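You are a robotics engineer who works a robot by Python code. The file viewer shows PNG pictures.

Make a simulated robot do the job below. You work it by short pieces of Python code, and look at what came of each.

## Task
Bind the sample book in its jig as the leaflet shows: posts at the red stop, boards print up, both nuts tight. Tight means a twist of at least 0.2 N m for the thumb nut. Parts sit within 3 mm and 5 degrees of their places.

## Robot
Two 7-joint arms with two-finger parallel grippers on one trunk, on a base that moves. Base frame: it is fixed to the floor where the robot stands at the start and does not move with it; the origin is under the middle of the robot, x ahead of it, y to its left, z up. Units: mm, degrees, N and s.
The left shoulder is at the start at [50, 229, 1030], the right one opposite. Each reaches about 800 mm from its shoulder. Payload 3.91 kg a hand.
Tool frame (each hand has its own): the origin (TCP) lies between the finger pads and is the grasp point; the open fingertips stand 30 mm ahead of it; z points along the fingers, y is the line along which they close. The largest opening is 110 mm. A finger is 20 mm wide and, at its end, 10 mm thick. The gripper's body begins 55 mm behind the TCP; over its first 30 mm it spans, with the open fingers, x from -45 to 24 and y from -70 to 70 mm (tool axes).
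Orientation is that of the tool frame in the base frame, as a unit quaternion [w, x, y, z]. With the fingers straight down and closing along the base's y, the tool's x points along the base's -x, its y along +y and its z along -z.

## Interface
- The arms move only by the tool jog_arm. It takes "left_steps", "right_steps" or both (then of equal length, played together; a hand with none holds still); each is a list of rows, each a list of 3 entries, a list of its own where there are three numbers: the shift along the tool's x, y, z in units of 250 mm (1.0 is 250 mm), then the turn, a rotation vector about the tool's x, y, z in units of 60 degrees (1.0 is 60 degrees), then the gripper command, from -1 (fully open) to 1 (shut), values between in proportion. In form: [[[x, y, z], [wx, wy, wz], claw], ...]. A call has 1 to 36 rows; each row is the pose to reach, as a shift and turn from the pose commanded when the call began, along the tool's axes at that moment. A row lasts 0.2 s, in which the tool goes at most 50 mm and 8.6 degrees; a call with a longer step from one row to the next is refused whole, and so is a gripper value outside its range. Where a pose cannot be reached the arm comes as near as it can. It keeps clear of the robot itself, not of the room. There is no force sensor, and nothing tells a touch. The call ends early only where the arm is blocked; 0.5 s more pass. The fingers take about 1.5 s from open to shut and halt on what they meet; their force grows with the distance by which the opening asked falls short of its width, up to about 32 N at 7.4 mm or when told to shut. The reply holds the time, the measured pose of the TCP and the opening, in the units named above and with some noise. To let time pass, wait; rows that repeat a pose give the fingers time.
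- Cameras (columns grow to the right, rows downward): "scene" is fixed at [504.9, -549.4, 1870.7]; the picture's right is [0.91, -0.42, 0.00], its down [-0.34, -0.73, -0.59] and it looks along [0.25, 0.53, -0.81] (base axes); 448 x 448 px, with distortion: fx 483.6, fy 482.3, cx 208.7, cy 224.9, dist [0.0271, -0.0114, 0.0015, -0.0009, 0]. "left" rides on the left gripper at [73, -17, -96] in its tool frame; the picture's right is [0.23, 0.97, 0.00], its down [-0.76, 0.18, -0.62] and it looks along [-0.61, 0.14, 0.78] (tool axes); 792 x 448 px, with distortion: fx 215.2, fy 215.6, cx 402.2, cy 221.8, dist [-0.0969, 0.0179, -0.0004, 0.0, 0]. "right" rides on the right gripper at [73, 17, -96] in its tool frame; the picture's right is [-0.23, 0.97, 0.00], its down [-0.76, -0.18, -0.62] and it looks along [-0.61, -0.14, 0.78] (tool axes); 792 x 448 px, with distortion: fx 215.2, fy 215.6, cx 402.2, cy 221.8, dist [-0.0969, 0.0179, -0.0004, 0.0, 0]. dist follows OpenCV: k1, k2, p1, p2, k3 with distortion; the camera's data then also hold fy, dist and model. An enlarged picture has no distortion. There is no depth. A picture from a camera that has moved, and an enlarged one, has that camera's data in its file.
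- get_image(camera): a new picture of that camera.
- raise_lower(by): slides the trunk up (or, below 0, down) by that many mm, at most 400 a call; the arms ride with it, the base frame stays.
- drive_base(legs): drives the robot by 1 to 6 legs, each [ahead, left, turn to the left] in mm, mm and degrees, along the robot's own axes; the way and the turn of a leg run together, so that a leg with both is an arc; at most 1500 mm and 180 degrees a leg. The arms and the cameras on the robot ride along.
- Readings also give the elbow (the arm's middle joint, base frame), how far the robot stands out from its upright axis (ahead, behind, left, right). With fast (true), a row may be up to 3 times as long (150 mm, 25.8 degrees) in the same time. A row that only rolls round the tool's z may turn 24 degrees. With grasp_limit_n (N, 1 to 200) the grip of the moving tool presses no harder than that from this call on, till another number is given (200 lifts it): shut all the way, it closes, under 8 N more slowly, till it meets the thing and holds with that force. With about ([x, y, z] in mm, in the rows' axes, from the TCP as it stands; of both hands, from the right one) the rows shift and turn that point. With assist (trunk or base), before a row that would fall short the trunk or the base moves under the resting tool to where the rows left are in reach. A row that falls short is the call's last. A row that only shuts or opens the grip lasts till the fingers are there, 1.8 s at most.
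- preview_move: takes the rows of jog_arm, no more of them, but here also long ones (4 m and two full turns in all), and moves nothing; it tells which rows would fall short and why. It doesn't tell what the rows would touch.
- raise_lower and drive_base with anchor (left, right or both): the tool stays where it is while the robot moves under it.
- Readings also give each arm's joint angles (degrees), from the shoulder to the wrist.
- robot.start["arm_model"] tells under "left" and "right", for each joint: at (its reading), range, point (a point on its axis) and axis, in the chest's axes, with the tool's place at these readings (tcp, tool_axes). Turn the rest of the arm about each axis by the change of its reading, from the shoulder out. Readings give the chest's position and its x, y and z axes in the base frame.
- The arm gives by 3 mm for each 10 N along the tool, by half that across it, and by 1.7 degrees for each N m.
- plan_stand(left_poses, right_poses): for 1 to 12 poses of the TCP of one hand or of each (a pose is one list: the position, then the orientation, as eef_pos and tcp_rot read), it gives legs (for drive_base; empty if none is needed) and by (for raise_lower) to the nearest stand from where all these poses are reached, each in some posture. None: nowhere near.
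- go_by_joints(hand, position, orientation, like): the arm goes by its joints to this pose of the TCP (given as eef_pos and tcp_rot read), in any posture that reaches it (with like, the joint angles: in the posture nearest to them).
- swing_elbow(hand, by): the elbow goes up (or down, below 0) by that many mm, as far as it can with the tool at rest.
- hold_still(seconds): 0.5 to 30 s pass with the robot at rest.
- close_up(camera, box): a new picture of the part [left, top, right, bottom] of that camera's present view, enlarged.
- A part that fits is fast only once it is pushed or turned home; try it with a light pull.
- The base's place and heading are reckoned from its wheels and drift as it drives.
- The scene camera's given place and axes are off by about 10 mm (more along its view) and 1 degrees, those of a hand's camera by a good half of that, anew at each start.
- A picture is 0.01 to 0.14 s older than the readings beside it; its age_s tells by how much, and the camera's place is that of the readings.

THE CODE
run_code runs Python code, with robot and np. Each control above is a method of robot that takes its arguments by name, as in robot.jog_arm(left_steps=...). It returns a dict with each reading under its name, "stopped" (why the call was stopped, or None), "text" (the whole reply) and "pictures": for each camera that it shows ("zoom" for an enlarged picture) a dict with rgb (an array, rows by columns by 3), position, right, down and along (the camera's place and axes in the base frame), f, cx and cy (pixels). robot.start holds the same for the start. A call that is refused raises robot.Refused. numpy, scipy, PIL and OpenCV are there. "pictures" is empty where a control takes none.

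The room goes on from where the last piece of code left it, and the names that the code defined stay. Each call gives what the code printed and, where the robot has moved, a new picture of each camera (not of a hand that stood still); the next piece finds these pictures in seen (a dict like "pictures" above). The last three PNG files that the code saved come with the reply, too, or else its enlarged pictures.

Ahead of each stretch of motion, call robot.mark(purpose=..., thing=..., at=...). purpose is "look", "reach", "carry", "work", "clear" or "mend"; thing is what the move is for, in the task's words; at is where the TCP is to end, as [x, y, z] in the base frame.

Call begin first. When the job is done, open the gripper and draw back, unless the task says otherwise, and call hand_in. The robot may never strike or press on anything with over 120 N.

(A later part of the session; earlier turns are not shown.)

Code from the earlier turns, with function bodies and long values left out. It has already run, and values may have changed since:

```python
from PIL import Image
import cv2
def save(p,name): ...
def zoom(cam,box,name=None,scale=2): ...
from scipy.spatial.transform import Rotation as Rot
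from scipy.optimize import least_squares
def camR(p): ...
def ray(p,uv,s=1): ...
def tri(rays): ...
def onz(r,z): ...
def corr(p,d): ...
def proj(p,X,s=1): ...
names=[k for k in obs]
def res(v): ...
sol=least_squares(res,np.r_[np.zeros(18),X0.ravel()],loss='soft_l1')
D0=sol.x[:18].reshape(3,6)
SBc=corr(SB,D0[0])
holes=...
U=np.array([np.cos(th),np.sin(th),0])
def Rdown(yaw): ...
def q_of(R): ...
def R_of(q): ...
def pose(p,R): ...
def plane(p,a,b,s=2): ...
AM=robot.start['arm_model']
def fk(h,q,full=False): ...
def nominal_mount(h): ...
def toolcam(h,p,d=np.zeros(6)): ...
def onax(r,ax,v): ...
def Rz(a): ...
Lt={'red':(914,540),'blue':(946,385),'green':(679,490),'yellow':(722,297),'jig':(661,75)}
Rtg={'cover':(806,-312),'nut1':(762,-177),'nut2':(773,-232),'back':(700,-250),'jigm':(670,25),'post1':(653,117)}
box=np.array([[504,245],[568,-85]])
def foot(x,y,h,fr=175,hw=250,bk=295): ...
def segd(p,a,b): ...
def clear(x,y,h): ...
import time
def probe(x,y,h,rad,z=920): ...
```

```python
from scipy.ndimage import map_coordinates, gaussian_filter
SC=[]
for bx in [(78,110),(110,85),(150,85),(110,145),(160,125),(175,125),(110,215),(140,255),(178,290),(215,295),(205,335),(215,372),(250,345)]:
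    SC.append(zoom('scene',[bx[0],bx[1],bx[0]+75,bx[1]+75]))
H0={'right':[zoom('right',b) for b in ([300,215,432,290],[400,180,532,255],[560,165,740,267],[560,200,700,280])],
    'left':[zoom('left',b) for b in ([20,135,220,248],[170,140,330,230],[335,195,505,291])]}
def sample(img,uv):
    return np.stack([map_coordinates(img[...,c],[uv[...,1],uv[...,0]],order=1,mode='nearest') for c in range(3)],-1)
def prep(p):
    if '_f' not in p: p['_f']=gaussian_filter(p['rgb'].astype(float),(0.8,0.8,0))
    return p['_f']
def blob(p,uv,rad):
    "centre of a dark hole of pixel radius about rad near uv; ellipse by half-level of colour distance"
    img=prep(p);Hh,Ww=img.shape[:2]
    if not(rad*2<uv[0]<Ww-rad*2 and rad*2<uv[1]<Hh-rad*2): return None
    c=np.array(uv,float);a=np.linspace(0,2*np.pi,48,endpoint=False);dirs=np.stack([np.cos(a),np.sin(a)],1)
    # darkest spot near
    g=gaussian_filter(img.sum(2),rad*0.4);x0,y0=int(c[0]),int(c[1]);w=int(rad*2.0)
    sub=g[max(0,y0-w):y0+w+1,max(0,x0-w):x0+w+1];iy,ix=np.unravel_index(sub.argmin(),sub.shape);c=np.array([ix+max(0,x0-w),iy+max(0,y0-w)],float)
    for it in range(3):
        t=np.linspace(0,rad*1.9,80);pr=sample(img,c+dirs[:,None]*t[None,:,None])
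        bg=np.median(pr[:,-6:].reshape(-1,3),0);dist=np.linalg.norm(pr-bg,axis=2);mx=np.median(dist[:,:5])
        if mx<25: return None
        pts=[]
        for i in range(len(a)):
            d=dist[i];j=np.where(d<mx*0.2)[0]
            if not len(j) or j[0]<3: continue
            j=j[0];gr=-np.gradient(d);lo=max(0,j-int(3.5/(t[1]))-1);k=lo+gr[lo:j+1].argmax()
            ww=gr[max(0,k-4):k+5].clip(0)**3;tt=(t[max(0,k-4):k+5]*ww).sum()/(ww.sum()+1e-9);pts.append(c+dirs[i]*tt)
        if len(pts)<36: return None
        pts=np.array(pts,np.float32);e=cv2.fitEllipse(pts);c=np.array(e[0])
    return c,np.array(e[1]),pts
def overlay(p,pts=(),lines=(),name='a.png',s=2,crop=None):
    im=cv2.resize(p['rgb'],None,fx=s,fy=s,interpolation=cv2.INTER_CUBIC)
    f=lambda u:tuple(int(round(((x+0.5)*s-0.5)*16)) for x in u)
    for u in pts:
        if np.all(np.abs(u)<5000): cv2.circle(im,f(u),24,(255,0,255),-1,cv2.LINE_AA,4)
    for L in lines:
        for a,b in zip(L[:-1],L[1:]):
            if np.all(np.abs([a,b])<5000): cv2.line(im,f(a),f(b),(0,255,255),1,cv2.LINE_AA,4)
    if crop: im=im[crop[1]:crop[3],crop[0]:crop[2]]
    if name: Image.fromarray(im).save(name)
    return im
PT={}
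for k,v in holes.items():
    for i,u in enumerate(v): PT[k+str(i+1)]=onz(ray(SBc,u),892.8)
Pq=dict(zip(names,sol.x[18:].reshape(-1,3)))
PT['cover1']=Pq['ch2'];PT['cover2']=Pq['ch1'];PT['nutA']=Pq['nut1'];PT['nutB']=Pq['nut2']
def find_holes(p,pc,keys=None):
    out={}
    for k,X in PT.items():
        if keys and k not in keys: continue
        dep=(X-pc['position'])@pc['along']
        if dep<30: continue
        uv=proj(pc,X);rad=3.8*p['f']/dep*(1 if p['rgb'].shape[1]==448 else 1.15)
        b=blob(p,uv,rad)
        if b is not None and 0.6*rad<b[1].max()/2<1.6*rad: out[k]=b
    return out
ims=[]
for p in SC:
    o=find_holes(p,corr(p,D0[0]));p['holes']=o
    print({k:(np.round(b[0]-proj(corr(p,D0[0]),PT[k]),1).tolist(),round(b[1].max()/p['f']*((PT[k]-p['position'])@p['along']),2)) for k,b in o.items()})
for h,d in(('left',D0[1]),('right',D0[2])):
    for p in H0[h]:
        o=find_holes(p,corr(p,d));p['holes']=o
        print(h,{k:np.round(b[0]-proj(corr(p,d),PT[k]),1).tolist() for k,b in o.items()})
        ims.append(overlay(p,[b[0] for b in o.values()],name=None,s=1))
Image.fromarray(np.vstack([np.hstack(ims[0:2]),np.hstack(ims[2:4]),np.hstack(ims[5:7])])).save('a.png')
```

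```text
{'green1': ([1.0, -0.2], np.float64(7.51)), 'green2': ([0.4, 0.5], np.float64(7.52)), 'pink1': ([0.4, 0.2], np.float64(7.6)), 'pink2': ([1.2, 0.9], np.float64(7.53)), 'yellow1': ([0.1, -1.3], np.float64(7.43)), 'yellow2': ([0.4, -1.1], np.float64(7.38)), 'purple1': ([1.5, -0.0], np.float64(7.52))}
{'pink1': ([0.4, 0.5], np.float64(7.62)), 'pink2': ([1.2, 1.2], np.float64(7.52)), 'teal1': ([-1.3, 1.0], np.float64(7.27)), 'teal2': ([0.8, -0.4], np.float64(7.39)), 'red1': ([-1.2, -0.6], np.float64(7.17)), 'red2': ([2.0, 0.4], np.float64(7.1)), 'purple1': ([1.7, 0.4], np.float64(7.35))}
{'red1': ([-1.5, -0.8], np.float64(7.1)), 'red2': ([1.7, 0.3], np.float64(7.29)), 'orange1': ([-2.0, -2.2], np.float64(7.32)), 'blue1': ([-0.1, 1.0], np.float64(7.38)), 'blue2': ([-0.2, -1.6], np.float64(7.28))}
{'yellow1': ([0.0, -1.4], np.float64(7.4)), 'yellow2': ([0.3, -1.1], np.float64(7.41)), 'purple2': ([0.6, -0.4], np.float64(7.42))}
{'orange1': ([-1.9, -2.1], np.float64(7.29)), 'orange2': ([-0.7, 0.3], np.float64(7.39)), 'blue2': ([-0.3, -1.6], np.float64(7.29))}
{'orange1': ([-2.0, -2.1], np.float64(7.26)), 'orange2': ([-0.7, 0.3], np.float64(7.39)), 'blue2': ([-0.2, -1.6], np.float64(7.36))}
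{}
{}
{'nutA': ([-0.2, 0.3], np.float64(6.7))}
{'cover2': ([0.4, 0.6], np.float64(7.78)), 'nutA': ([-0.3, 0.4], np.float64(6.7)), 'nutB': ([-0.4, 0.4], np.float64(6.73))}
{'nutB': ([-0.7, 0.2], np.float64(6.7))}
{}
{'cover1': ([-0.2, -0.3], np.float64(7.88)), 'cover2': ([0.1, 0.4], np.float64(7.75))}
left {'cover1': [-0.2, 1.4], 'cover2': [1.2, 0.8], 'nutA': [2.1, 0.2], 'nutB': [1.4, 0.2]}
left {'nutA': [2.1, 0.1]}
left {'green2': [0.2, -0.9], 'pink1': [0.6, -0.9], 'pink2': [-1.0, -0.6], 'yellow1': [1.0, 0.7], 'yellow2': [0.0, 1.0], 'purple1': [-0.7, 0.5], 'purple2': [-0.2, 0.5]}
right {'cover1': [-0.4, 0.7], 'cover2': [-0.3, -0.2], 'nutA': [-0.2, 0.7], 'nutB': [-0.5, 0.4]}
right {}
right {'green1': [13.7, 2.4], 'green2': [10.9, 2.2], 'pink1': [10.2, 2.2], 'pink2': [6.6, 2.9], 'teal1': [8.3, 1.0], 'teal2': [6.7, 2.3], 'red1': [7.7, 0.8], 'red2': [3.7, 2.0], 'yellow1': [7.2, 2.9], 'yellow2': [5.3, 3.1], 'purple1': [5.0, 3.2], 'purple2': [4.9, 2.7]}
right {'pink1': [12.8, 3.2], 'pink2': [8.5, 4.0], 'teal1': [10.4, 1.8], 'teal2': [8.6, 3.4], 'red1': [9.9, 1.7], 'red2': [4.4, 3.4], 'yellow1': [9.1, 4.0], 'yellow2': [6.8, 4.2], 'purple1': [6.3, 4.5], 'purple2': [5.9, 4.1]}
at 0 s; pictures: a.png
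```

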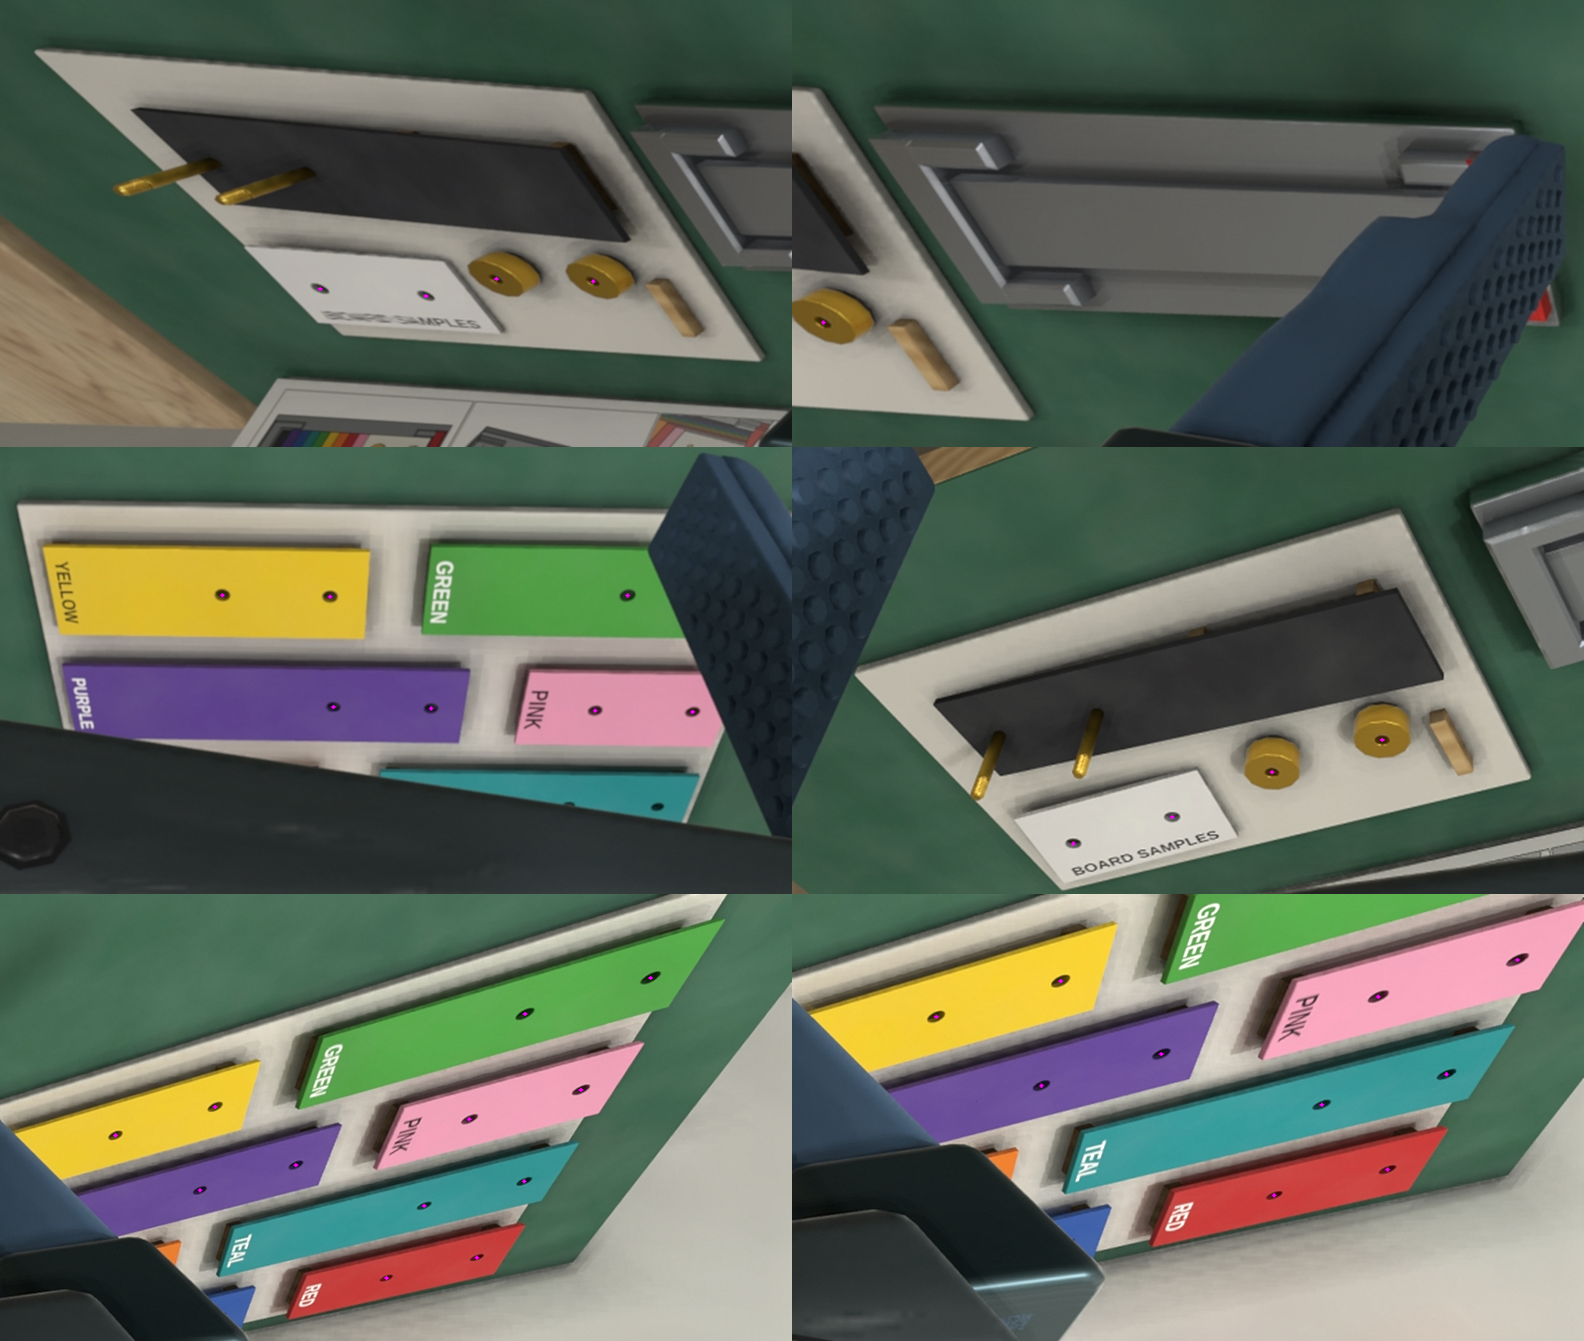

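```python
def ik(h,P,R,q0,chest,hd,elbow_w=0.0,wq=0.02):
    Rc=Rz(hd);Pl=Rc.T@(np.array(P,float)-chest);Rl=Rc.T@R;lo,hi=np.array(AM[h]['range']).T
    def f(q):
        p,r=fk(h,q);return np.r_[(p-Pl),Rot.from_matrix(r@Rl.T).as_rotvec()*300,(q-q0)*wq]
    s=least_squares(f,np.clip(q0,lo+1,hi-1),bounds=(lo,hi));p,r,pts=fk(h,s.x,True)
    return s.x,np.linalg.norm(s.fun[:6]),Rc@pts[3]+chest
chest=np.array([275,195,1150.]);hd=-10
q0=np.array([60,40,-40,60,0,90,60.])
for k,p in Lt.items():
    for z in(916,990):
        print('L',k,z,*ik('left',[*p,z],Rdown(101),q0,chest,hd))
q0=np.array([60,40,-40,60,0,90,0.])
for k,p in Rtg.items():
    for yaw in(101,-79):
        print('R',k,yaw,*ik('right',[*p,920],Rdown(yaw),q0,chest,hd))
```

```text
L red 916 [ 83.57  48.43 -86.63  51.7  -92.46  86.24 114.23] 0.01226979187482978 [ 618.01  589.12 1126.47]
L red 990 [ 91.2   48.67 -85.53  52.16 -92.68  94.73 114.41] 0.010487118624663705 [ 618.42  590.   1156.13]
L blue 916 [ 88.91  27.63 -99.29  41.74 -83.31  82.77 124.77] 0.012908778857300858 [ 665.31  486.97 1141.35]
L blue 990 [ 95.84  27.97 -98.06  42.3  -82.61  90.25 124.98] 0.011049207162579788 [ 663.82  488.89 1176.01]
L green 916 [ 47.33  82.09 -53.45 122.73 -97.66  88.   149.97] 0.021906091037449966 [ 467.3   703.17 1119.05]
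L green 990 [ 56.64  81.91 -48.21 123.08 -88.98  99.7  150.61] 0.018226021937063783 [ 472.2   702.28 1129.01]
L yellow 916 [  60.31   42.32  -61.58  111.   -107.94  104.09  172.  ] 0.027917165828010536 [ 608.85  567.4  1038.85]
L yellow 990 [ 120.16   41.34 -121.72  111.31  -72.39   72.68  172.  ] 0.06751852074498205 [ 610.28  563.41 1263.47]
L jig 916 [  49.72   -3.46  -52.73   87.72 -137.86  115.    172.  ] 39.448455356715236 [597.45 335.53 959.78]
L jig 990 [ 135.12  -10.62 -135.23   92.69  -31.19   51.33  172.  ] 0.024373079150853336 [ 571.54  303.28 1354.07]
R cover 101 [  87.76   36.15  -95.51   37.93  -85.72   84.38 -109.34] 0.025042842653249974 [ 513.29 -248.95 1137.87]
R cover -79 [ 88.61  36.08 -98.06  37.96 -83.67  83.67  70.61] 0.01397452014599124 [ 513.63 -248.74 1140.87]
R nut1 101 [ 81.23  44.29 -83.36  78.21 -96.24  89.19 -77.4 ] 0.00876563686640113 [ 479.15 -278.93 1116.34]
R nut1 -79 [ 77.75  43.87 -77.75  78.22 -99.37  91.78 102.26] 0.018428797155371397 [ 478.59 -277.3  1103.87]
R nut2 101 [ 82.75  45.07 -85.05  68.52 -94.69  87.95 -87.69] 0.009874690690511691 [ 476.68 -281.68 1122.33]
R nut2 -79 [ 80.51  44.88 -81.07  68.53 -97.05  89.59  92.16] 0.017148673334118885 [ 476.34 -280.94 1114.57]
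R back 101 [ 73.02  58.95 -73.26  87.7  -98.74  91.71 -83.66] 0.009425633654128325 [ 407.76 -320.61 1104.05]
R back -79 [  68.78   58.16  -67.13   87.72 -101.21   94.1    95.94] 0.01794832841680005 [ 407.73 -318.48 1092.4 ]
R jigm 101 [ 78.27  32.99 -83.43 107.54 -99.34  93.06 -37.27] 0.010606551716796975 [ 519.66 -235.16 1097.19]
R jigm -79 [  69.76   31.49  -73.26  107.54 -104.85  100.47  141.15] 0.023551594612672682 [ 514.66 -227.62 1060.49]
R post1 101 [ 82.02  18.7  -88.74 105.23 -97.63  90.72 -24.6 ] 0.010700312480342589 [ 563.2  -170.04 1108.83]
R post1 -79 [  73.16   17.79  -79.21  105.22 -104.19   99.29  153.75] 0.024949688732942548 [ 556.24 -164.3  1066.35]
at 0 s; pictures: none, as the robot has not moved
```

```python
q0=np.array([80,40,-80,60,-90,90,-30.])
Lt['jig']=(658,95)
for k,p in Lt.items():
    for z in(916,990):
        print('L',k,z,*ik('left',[*p,z],Rdown(-79),q0,chest,hd))
for q0 in ([100,0,-100,90,-80,80,0],[70,0,-70,90,-110,100,0],[120,0,-120,90,-50,60,0]):
    print(*ik('left',[658,95,930],Rdown(-79),np.array(q0,float),chest,hd))
```

```text
L red 916 [ 81.65  48.3  -82.48  51.69 -95.14  87.56 -65.87] 0.006233263517426542 [ 617.62  588.79 1120.48]
L red 990 [ 89.36  48.53 -81.6   52.15 -95.22  95.98 -65.69] 0.006372216533671991 [ 618.85  589.47 1150.44]
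L blue 916 [ 83.57  27.77 -84.14  41.74 -95.92  87.65 -55.21] 0.011258901709231939 [ 663.75  487.81 1120.25]
L blue 990 [ 90.52  28.02 -83.17  42.3  -94.94  95.1  -54.92] 0.011252192340001408 [ 664.9   488.91 1154.95]
L green 916 [ 75.41  83.5  -83.49 122.72 -95.72  84.17 -29.59] 0.009952048885286106 [ 469.87  703.66 1138.38]
L green 990 [ 83.04  83.67 -76.55 123.07 -87.07  95.89 -29.54] 0.009282316979770345 [ 469.98  703.85 1148.12]
L yellow 916 [ 77.68  46.3  -83.2  110.99 -98.68  91.03  -4.89] 0.008259049230504339 [ 620.89  580.22 1103.56]
L yellow 990 [ 85.89  46.1  -79.38 111.32 -89.88  98.17  -4.04] 0.007782268262505378 [ 625.73  578.69 1137.26]
L jig 916 [  79.1    10.45  -86.08   96.93 -100.42   93.16   16.82] 0.008705167429589968 [ 668.93  395.27 1093.  ]
L jig 990 [ 88.2   10.18 -82.69  97.25 -90.89  97.16  17.9 ] 0.008392582813757545 [ 674.    393.01 1142.83]
[  98.41    8.92 -104.5    97.25  -83.21   75.99   17.43] 0.00345484951404837 [ 671.04  387.13 1190.26]
[  67.94    7.84  -71.51   97.25 -110.69  106.88   13.72] 0.002477402502655759 [ 653.1   384.75 1039.57]
[ 120.09   -1.99 -128.39   97.25  -57.36   52.43    8.14] 0.0031887608852432794 [ 629.08  338.33 1294.34]
at 0 s; pictures: none, as the robot has not moved
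```

```python
def show(r): print(r['text'])
def leg_to(cur,goal):
    dth=goal[2]-cur[2];d=Rz(-cur[2]-dth/2)[:2,:2]@(np.array(goal[:2])-cur[:2]);a=np.radians(dth)/2
    d=d/(np.sin(a)/a if abs(a)>1e-6 else 1);return [float(d[0]),float(d[1]),float(dth)]
robot.mark(purpose='reach',thing='sample book parts and jig on the table',at=[650,0,1177])
r=robot.raise_lower(by=120,anchor='both');show(r)
r=robot.drive_base(legs=[leg_to(np.array(r['robot x, y, heading']),[215,160,-10])]);show(r);last=r
```

```text
time: 2.5
left_eef_pos: [493.2, 294.7, 1157.7]
left_tcp_rot: [0.0, -0.001, 1.0, 0.0]
left_width: 110.3
left_joint angles: [127.9, 45.7, -111.7, 81.3, -65.6, 100.3, -147.1]
left_elbow: [236.3, 436.6, 1287.2]
right_eef_pos: [406.9, -88.0, 1175.0]
right_tcp_rot: [-0.001, 0.001, 1.0, -0.001]
right_width: 110.1
right_joint angles: [122.3, 28.0, -91.6, 95.4, -60.0, 100.5, -110.2]
right_elbow: [289.0, -356.2, 1301.1]
trunk travel left (down, up): [-370.0, 133.0]
robot x, y, heading: [-0.7, 0.6, 0.0]
stands out: [539.0, 295.0, 508.0, 416.0]
chest position: [-0.4, 0.7, 1149.8]
chest axes: [[1.0, 0.0, 0.0001], [0.0, 1.0, 0.0], [-0.0001, 0.0, 1.0]]
time: 8.9
left_eef_pos: [742.3, 363.6, 1159.4]
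left_tcp_rot: [0.002, 0.084, 0.996, 0.0]
left_width: 110.3
left_joint angles: [128.0, 45.7, -111.7, 81.2, -65.6, 100.4, -147.2]
left_elbow: [511.2, 548.5, 1285.0]
right_eef_pos: [594.1, 0.0, 1176.0]
right_tcp_rot: [0.0, 0.084, 0.996, 0.0]
right_width: 110.1
right_joint angles: [122.4, 28.0, -91.6, 95.3, -60.0, 100.6, -110.3]
right_elbow: [433.1, -243.9, 1302.7]
trunk travel left (down, up): [-370.0, 133.0]
robot x, y, heading: [210.2, 155.3, -9.7]
stands out: [539.0, 295.0, 508.0, 416.0]
chest position: [205.9, 155.8, 1150.0]
chest axes: [[0.9858, -0.1681, 0.0], [0.1681, 0.9858, 0.0], [0.0, 0.0, 1.0]]
stopped in leg 1: the robot was blocked (the scanner: something stands in the base's way); the commanded pose is now the measured one
at 9 s; pictures: scene, right, left
```

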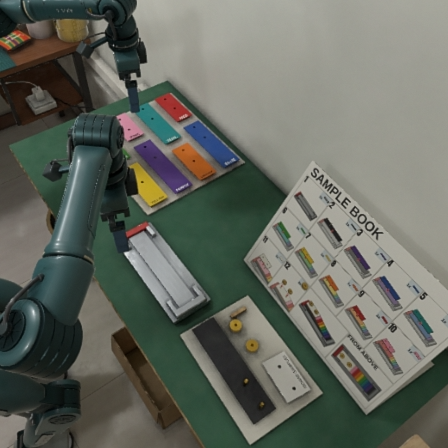

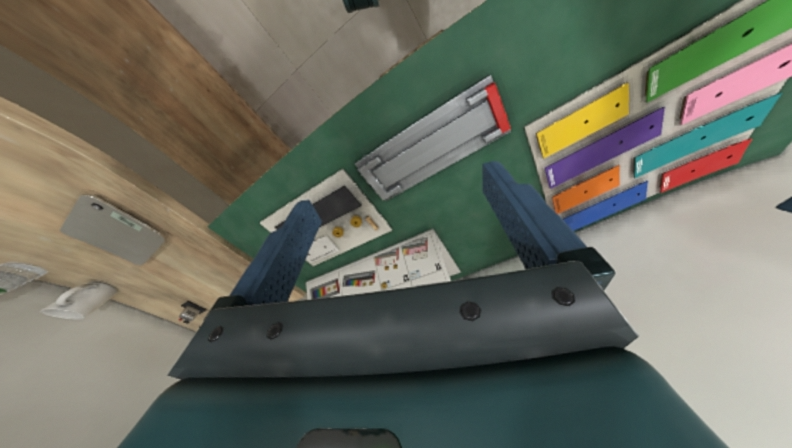

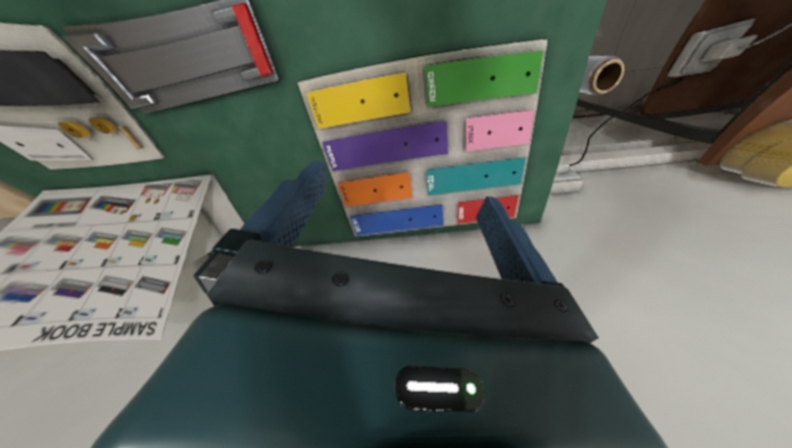

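```python
seen1=dict(seen)
SF2=zoom('scene',[0,270,178,448],'a.png')
RF2=zoom('right',[300,0,500,113],'b.png')
H1={'right':[zoom('right',b) for b in ([250,160,410,270],[345,65,535,205],[520,75,700,235],[630,20,792,190])],
    'left':[zoom('left',b) for b in ([0,20,180,175],[60,0,290,125],[295,60,460,240],[420,35,560,230])]}
for h in H1:
    p=seen1[h];Rt=R_of(last[h+'_tcp_rot']);print(h,Rt.T@(p['position']-last[h+'_eef_pos']))
```

```text
right [ 72.7   17.17 -96.2 ]
left [ 72.57 -16.62 -94.5 ]
at 9 s; pictures: a.png, b.png
```

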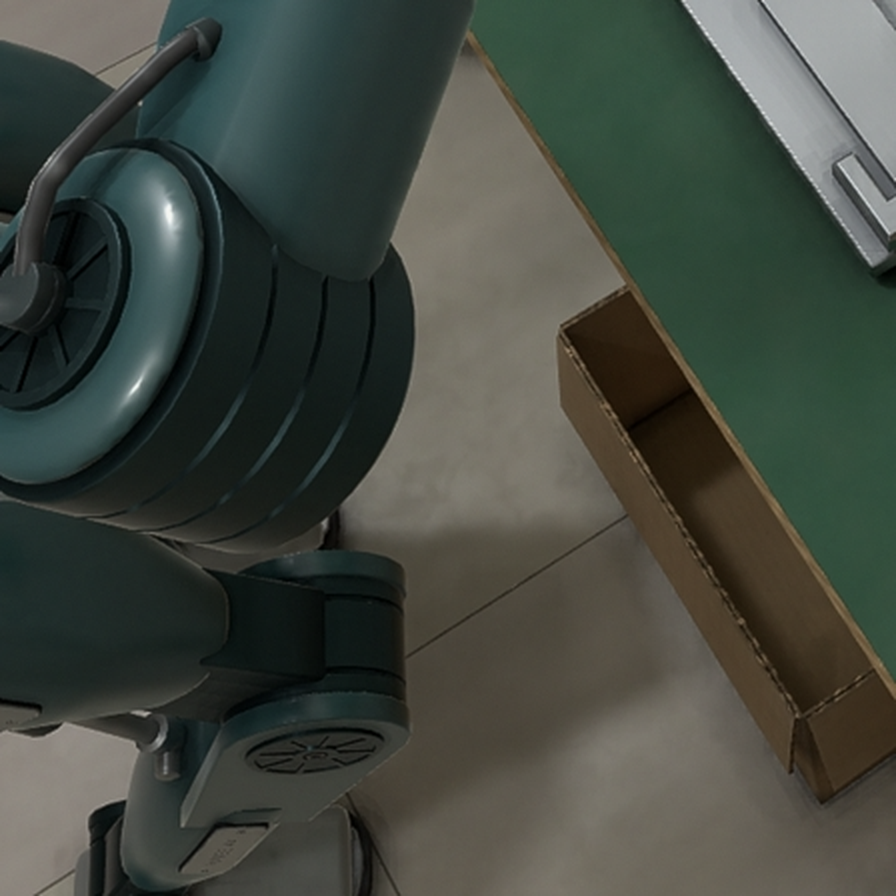

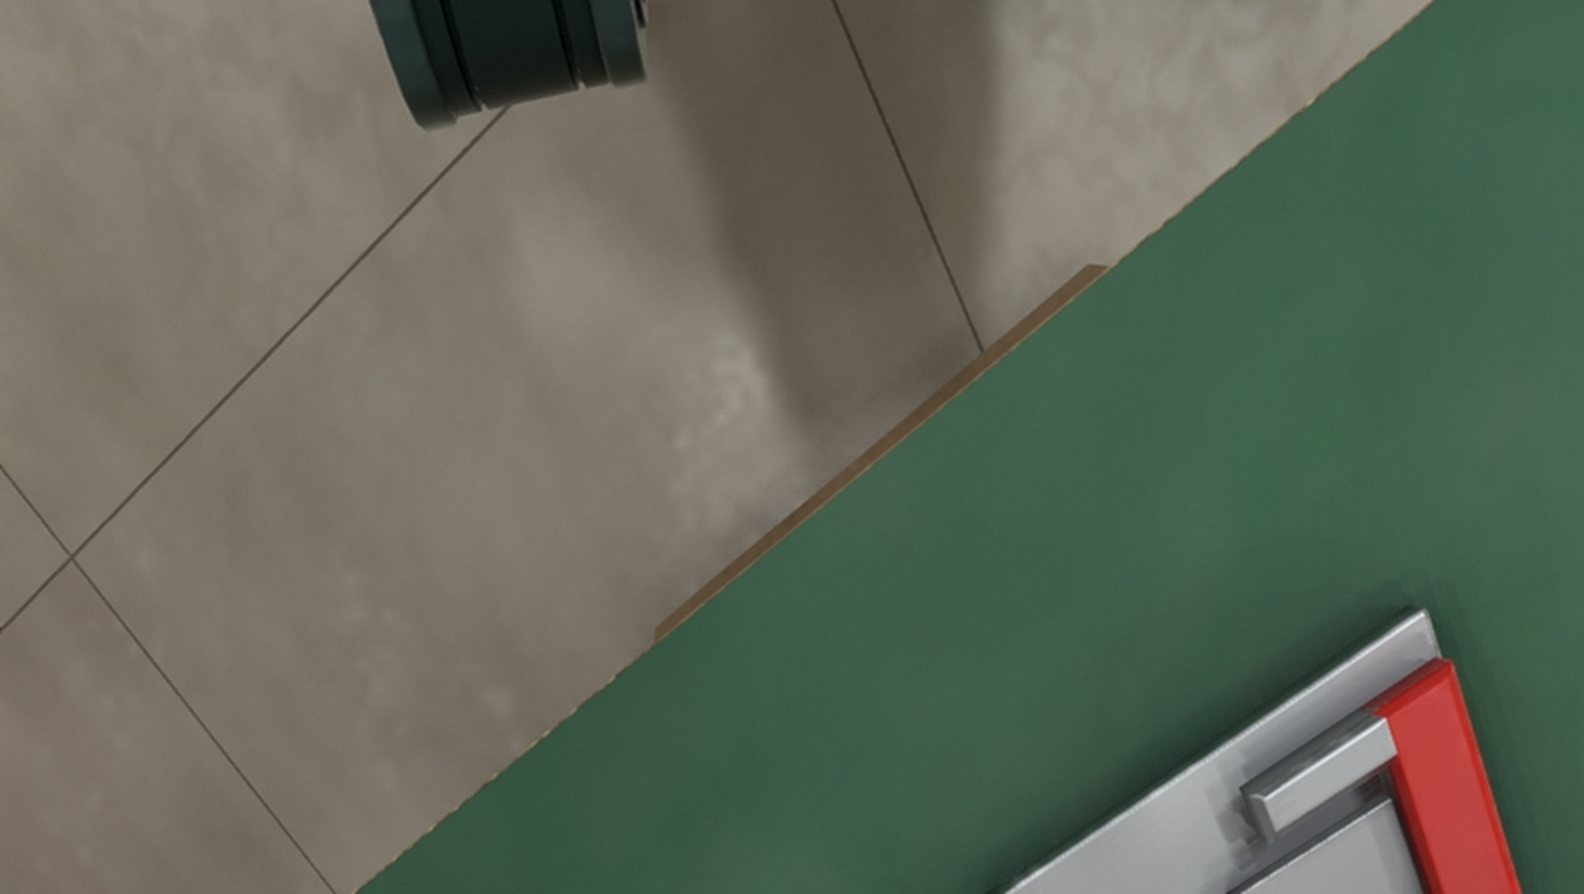

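```python
cur=np.array(last['robot x, y, heading'])
def end_of(legs,cur):
    x=np.array(cur,float)
    for a,l,t in legs:
        k=np.radians(t)/2;k=np.sin(k)/k if abs(k)>1e-6 else 1
        x[:2]+=Rz(x[2]+t/2)[:2,:2]@[a,l]*k;x[2]+=t
    return x
def ask(L=None,Rr=None):
    kw={}
    if L: kw['left_poses']=L
    if Rr: kw['right_poses']=Rr
    r=robot.plan_stand(**kw);return (r['legs'],r['by'],None if r['legs'] is None else end_of(r['legs'],cur))
P=lambda k,yaw=-79,z=920,T=Lt:pose([*T[k],z],Rdown(yaw))
print(ask([P('red'),P('blue'),P('jig')]))
print(ask([P('red'),P('blue'),P('jig'),P('green')]))
print(ask([P('blue')]));print(ask([P('red')]))
print(ask(None,[P(k,-79,920,Rtg) for k in Rtg]))
print(ask(None,[P(k,101,920,Rtg) for k in('back','jigm')]))
SF2c=corr(SF2,D0[0]);RF2c=corr(RF2,D0[2])
def inrob(X): return Rz(-cur[2])@(X-[cur[0],cur[1],0])
for a,b in[((405,592),(645,80)),((408,740),(425,128))]:
    X,e=tri([ray(SF2c,a,2),ray(RF2c,b,2)]);print(inrob(X),e)
print('feet',[inrob(onz(ray(SF2c,u,2),20)) for u in[(372,860),(340,520),(80,880)]])
```

```text
([[-75.0, 300.0, 0.0], [0.0, 0.0, -60.0]], 0.0, array([186.82, 463.65, -69.7 ]))
([[-75.0, 300.0, 0.0], [0.0, 0.0, -60.0]], 0.0, array([186.82, 463.65, -69.7 ]))
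([[-75.0, 225.0, 0.0], [0.0, 0.0, -60.0]], 0.0, array([174.18, 389.72, -69.7 ]))
([[-75.0, 300.0, 0.0], [0.0, 0.0, -60.0]], 0.0, array([186.82, 463.65, -69.7 ]))
([[0.0, -75.0, 0.0], [0.0, 0.0, 30.0]], 0.0, array([197.56,  81.37,  20.3 ]))
([], 0.0, array([210.2, 155.3,  -9.7]))
[186.31 -99.39 411.2 ] [4.1, 4.1]
[ 182.38 -190.97  431.99] [3.6, 3.6]
feet [array([  87.29, -135.97,   20.  ]), array([ 89.  , 114.51,  20.  ]), array([-110.43,  -96.54,   20.  ])]
at 9 s; pictures: scene
```

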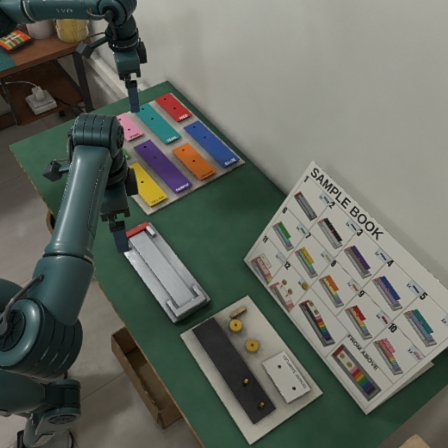

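```python
FT={'right':[zoom('right',[245,175,377,250]),zoom('right',[430,140,562,215])],'left':[zoom('left',[245,140,377,215]),zoom('left',[425,175,557,250])]}
def grid(p,box,s=4,step=20,name=None):
    x0,y0,x1,y1=box;im=cv2.resize(p['rgb'][y0:y1,x0:x1],None,fx=s,fy=s,interpolation=cv2.INTER_CUBIC).copy()
    for x in range((x0//step+1)*step,x1,step):
        X=int((x-x0+0.5)*s);cv2.line(im,(X,0),(X,8),(255,255,0),1);cv2.putText(im,str(x),(X-12,20),0,0.35,(255,255,0),1)
    for y in range((y0//step+1)*step,y1,step):
        Y=int((y-y0+0.5)*s);cv2.line(im,(0,Y),(8,Y),(255,255,0),1);cv2.putText(im,str(y),(10,Y+4),0,0.35,(255,255,0),1)
    if name: Image.fromarray(im).save(name)
    return im
def gam(im,g=0.6): return (255*(im/255.)**g).astype(np.uint8)
Image.fromarray(gam(np.vstack([np.hstack([p['rgb'] for p in FT[h]]) for h in('right','left')]))).save('a.png')
```

```text
at 9 s; pictures: a.png
```

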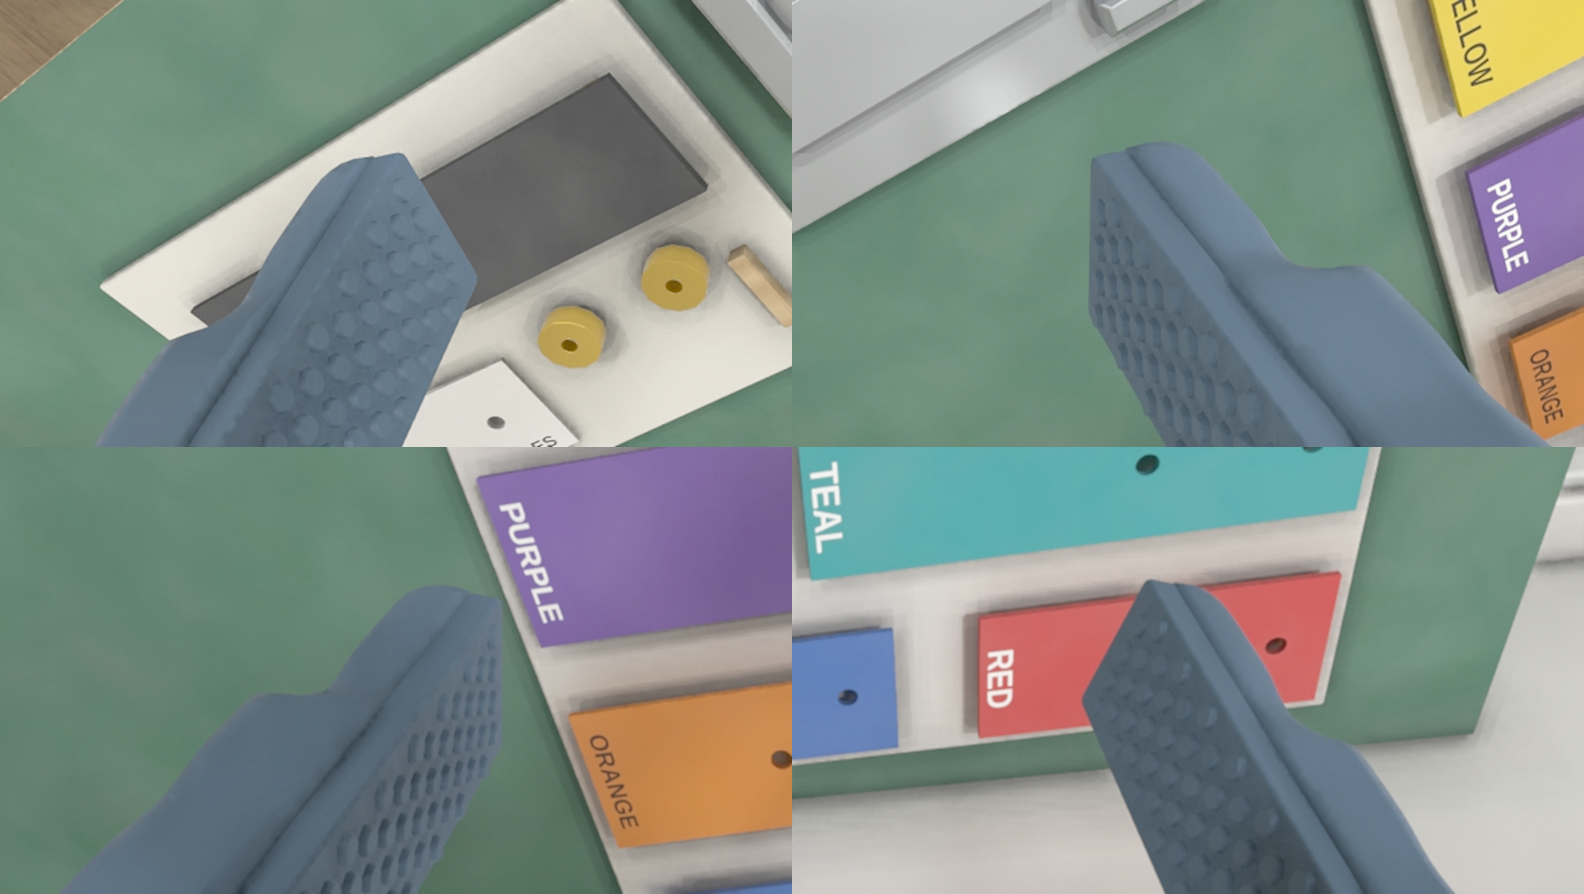

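```python
def mountR(h):
    s=1 if h=='right' else -1
    al=np.array([-0.6073,-0.1420*s,0.7817]); al/=np.linalg.norm(al); ri=np.array([-0.2275*s,0.9738,0]); ri-=al*(ri@al); ri/=np.linalg.norm(ri)
    return np.array([ri,np.cross(al,ri),al]).T
MR={h:mountR(h) for h in('left','right')};MT={'left':np.array([73,-17,-96.]),'right':np.array([73,17,-96.])}
def orth(R): u,_,v=np.linalg.svd(R);return u@v
def tool_from_cam(h,p):
    R=orth(camR(p))@MR[h].T;return p['position']-R@MT[h],R
def rv(v): return Rot.from_rotvec(np.radians(v)).as_matrix()
STOPS=[]  # dict(h,stand,P,R,obs[(name,xn,yn,sigma)])
def norm_uv(p,uv): return ((uv[0]-p['cx'])/p['f'],(uv[1]-p['cy'])/p['f'])
def add_stop(h,stand,pics,rd,extra=(),P=None,R=None,sp=0.7,sr=0.08):
    Pc,Rc=tool_from_cam(h,pics[0])
    st=dict(h=h,stand=stand,Pc=Pc,Pe=np.array(rd[h+'_eef_pos']),R=Rc if R is None else R,obs=[],sp=sp,sr=sr);st['P']=(Pc+st['Pe'])/2 if P is None else P
    for p in pics:
        for k,b in p.get('holes',{}).items(): st['obs'].append((k,*norm_uv(p,b[0]),max(0.35/p['f'],3e-4)))
    for p,k,uv in extra: st['obs'].append((k,*norm_uv(p,uv),1.0/p['f']))
    STOPS.append(st);return st
SOBS=[(k,*norm_uv(p,b[0]),0.4/p['f']) for p in SC for k,b in p['holes'].items()]
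FOBS={'right':[((1,-1),norm_uv(FT['right'][0],(402,153))),((-1,-1),norm_uv(FT['right'][0],(477,279))),((1,1),norm_uv(FT['right'][1],(300,157))),((-1,1),norm_uv(FT['right'][1],(297,313)))],
      'left':[((1,-1),norm_uv(FT['left'][0],(502,153))),((-1,-1),norm_uv(FT['left'][0],(502,297))),((1,1),norm_uv(FT['left'][1],(358,132))),((-1,1),norm_uv(FT['left'][1],(291,252)))]}
FOBS={h:[(s,uv,110.2) for s,uv in v] for h,v in FOBS.items()}
CAL={'scene':np.r_[D0[0],0],'left':np.r_[D0[1],0],'right':np.r_[D0[2],0]}
STANDS={0:(np.zeros(2),np.zeros(3)),1:(cur[:2].copy(),np.zeros(3))}
def standT(s,d=None):
    c,dd=STANDS[s];dd=dd if d is None else d;R=Rz(dd[2]);c3=np.r_[c,0];return R,c3+np.r_[dd[:2],0]-R@c3   # world = R x + t
SP=robot.start['pictures']['scene'];SR0=orth(camR(SP))
def camworld(h,P,R,d):
    return P+R@(MT[h]+MR[h]@d[:3]),R@MR[h]@rv(d[3:6])
COL=list(holes)
def BA(verbose=True):
    nm=sorted(set([o[0] for o in SOBS]+[o[0] for s in STOPS for o in s['obs']]));ix={k:i for i,k in enumerate(nm)}
    sts=[s for s in STANDS if s!=0];nS=len(STOPS)
    v0=np.r_[CAL['scene'],CAL['left'],CAL['right'],[10,0,30],np.ravel([STANDS[s][1] for s in sts]),np.ravel([s.get('d',np.zeros(6)) for s in STOPS]),np.ravel([PT[k] for k in nm])]
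    def unpack(v):
        C={'scene':v[0:7],'left':v[7:14],'right':v[14:21]};F=v[21:24];o=24
        SD=dict(zip(sts,v[o:o+3*len(sts)].reshape(-1,3)));SD[0]=np.zeros(3);o+=3*len(sts)
        return C,F,SD,v[o:o+6*nS].reshape(-1,6),v[o+6*nS:].reshape(-1,3)
    def pr(o,Rc,X,ob,fs):
        c=(X[[ix[k[0]] for k in ob]]-o)@Rc;a=np.array([k[1:] for k in ob]);return ((c[:,:2]/c[:,2:]*(1+fs/100)-a[:,:2])/a[:,2:]).ravel()
    def f(v,parts=False):
        C,F,SD,E,X=unpack(v);out=[]
        d=C['scene'];out.append(pr(SP['position']+SR0@d[:3],SR0@rv(d[3:6]),X,SOBS,d[6]))
        for s,e in zip(STOPS,E):
            Rs,ts=standT(s['stand'],SD[s['stand']]);d=C[s['h']]
            o,Rc=camworld(s['h'],Rs@(s['P']+e[:3])+ts,Rs@rv(e[3:])@s['R'],d)
            out.append(pr(o,Rc,X,s['obs'],d[6]))
        if parts: return out
        for s,e in zip(STOPS,E): out.append(e/np.r_[[s['sp']]*3,[s['sr']]*3])
        for h in FOBS:
            d=C[h];o,Rc=camworld(h,np.zeros(3),np.eye(3),d)
            for (sx,sy),uv,w in FOBS[h]:
                c=(np.array([sx*F[0],sy*(w/2+F[1]),F[2]])-o)@Rc;out.append((c[:2]/c[2]*(1+d[6]/100)-uv)/0.002)
        out+=[C['scene']/[10,10,15,1,1,1,.3],C['left']/[4,4,4,.6,.6,.6,.3],C['right']/[4,4,4,.6,.6,.6,.3],(F-[10,0,30])/[1,.4,.4]]
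        for s in sts: out.append(SD[s]/[8,8,1])
        g=X[[ix[k+i] for k in COL for i in'12'],2];out.append((g-g.mean())/0.1)
        sp=np.array([np.linalg.norm(X[ix[k+'1']]-X[ix[k+'2']]) for k in COL+['cover']]);out.append((sp-sp.mean())/0.05)
        return np.concatenate(out)
    s=least_squares(f,v0,loss='soft_l1',f_scale=1.5,x_scale='jac')
    C,F,SD,E,X=unpack(s.x);CAL.update({k:v.copy() for k,v in C.items()})
    for k in sts: STANDS[k]=(STANDS[k][0],SD[k].copy())
    for st,e in zip(STOPS,E): st['d']=e.copy()
    for k in nm: PT[k]=X[ix[k]].copy()
    if verbose:
        sd=np.sqrt(np.diag(np.linalg.inv(s.jac.T@s.jac)))
        for i,k in enumerate(C): print(k,C[k],'+-',sd[7*i:7*i+7])
        print('finger',F,'stands',{k:SD[k] for k in sts},'rms',[round(float(np.sqrt(np.mean(o**2))),2) for o in f(s.x,True)])
        print('stop corr',E[-6:]);print('board z',PT['purple1'][2],'+-',sd[24+3*len(sts)+6*nS+3*ix['purple1']+2],'spacing',np.linalg.norm(PT['purple1']-PT['purple2']))
def wcam(h,p,stand,P=None,R=None):
    "picture with calibrated world pose"
    q=dict(p);d=CAL[h]
    if h=='scene': o,Rc=SP['position']+SR0@d[:3],SR0@rv(d[3:6])
    else:
        if P is None: P,R=tool_from_cam(h,p)
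        Rs,ts=standT(stand) if stand is not None else (np.eye(3),np.zeros(3));o,Rc=camworld(h,Rs@P+ts,Rs@R,d)
    q['position']=o;q['right'],q['down'],q['along']=Rc.T;q['f']=p['f']*(1+d[6]/100)
    if 'fy' in p: q['fy']=p['fy']*(1+d[6]/100)
    return q
for h in H0: add_stop(h,0,H0[h],robot.start)
BA()
ims=[]
for h in H1:
    for p in H1[h]:
        pc=wcam(h,p,1);o=find_holes(p,pc);p['holes']=o
        print(h,{k:np.round(b[0]-proj(pc,PT[k]),1).tolist() for k,b in o.items()})
        ims.append(overlay(p,[b[0] for b in o.values()],name=None,s=1))
Image.fromarray(np.vstack([np.hstack(ims[0:2]),np.hstack(ims[2:4]),np.hstack(ims[4:6]),np.hstack(ims[6:8])])).save('a.png')
```

```text
scene [ 9.32 -1.7   0.93  0.24  0.63 -0.78  0.03] +- [3.38 2.15 4.09 0.09 0.16 0.12 0.28]
left [-1.88  0.59 -1.77  0.08 -0.73  0.22 -0.01] +- [0.4  0.59 1.21 0.18 0.13 0.1  0.26]
right [ 3.59 -4.14  8.62 -0.43  0.54 -0.04  0.03] +- [0.34 0.43 1.11 0.13 0.11 0.09 0.2 ]
finger [ 9.5   0.12 29.96] stands {1: array([-0., -0.,  0.])} rms [0.22, 0.5, 0.23]
stop corr [[ 0.02  0.03 -0.07  0.   -0.01  0.  ]
 [-0.06 -0.02  0.07 -0.    0.   -0.01]]
board z 893.3791973413543 +- 1.941803614189252 spacing 52.26294313710943
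right {'cover2': [0.2, -2.9], 'nutA': [0.0, -3.0], 'nutB': [0.1, -3.0]}
right {}
right {'pink2': [-0.5, -3.2], 'teal2': [-0.6, -3.1], 'red1': [-0.9, -3.1], 'red2': [-0.8, -2.9], 'yellow1': [-0.3, -2.9], 'yellow2': [-0.4, -2.7], 'purple1': [-0.4, -3.0], 'purple2': [-0.4, -2.8], 'orange1': [-0.6, -2.7], 'orange2': [-0.5, -2.6], 'blue1': [-0.7, -2.7], 'blue2': [-0.7, -2.7]}
right {'pink2': [-0.7, -3.1], 'teal1': [-0.9, -3.0], 'teal2': [-0.7, -2.8], 'red1': [-0.7, -3.1], 'red2': [-1.0, -2.7], 'yellow1': [-0.4, -2.7], 'yellow2': [-0.4, -2.6], 'purple1': [-0.5, -2.7], 'purple2': [-0.5, -2.6], 'orange1': [-0.6, -2.6]}
left {'cover1': [-1.6, -3.4], 'cover2': [-1.3, -3.5], 'nutA': [-0.7, -3.6], 'nutB': [-1.9, -4.1]}
left {'nutA': [-0.8, -4.3]}
left {'green1': [-0.0, -4.0], 'green2': [0.2, -4.0], 'pink1': [0.2, -3.9], 'pink2': [0.4, -3.9], 'teal1': [0.2, -3.6], 'teal2': [0.4, -3.5], 'red1': [0.1, -3.3], 'yellow1': [0.5, -4.0], 'yellow2': [0.3, -3.8], 'purple1': [0.2, -3.6], 'purple2': [0.3, -3.5], 'orange1': [0.1, -3.3], 'orange2': [-0.0, -3.2], 'blue1': [0.3, -3.1], 'blue2': [0.1, -2.9]}
left {'green1': [-0.0, -3.8], 'green2': [0.2, -3.8], 'pink1': [0.2, -3.6], 'pink2': [0.2, -3.6], 'teal1': [0.1, -3.5], 'teal2': [0.2, -3.4], 'red1': [0.1, -3.1], 'yellow1': [0.3, -3.7], 'yellow2': [0.3, -3.6], 'purple1': [0.3, -3.5], 'purple2': [0.1, -3.2], 'orange1': [0.1, -3.1], 'orange2': [-0.0, -2.9], 'blue1': [0.0, -2.9], 'blue2': [0.2, -2.7]}
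at 9 s; pictures: a.png
```

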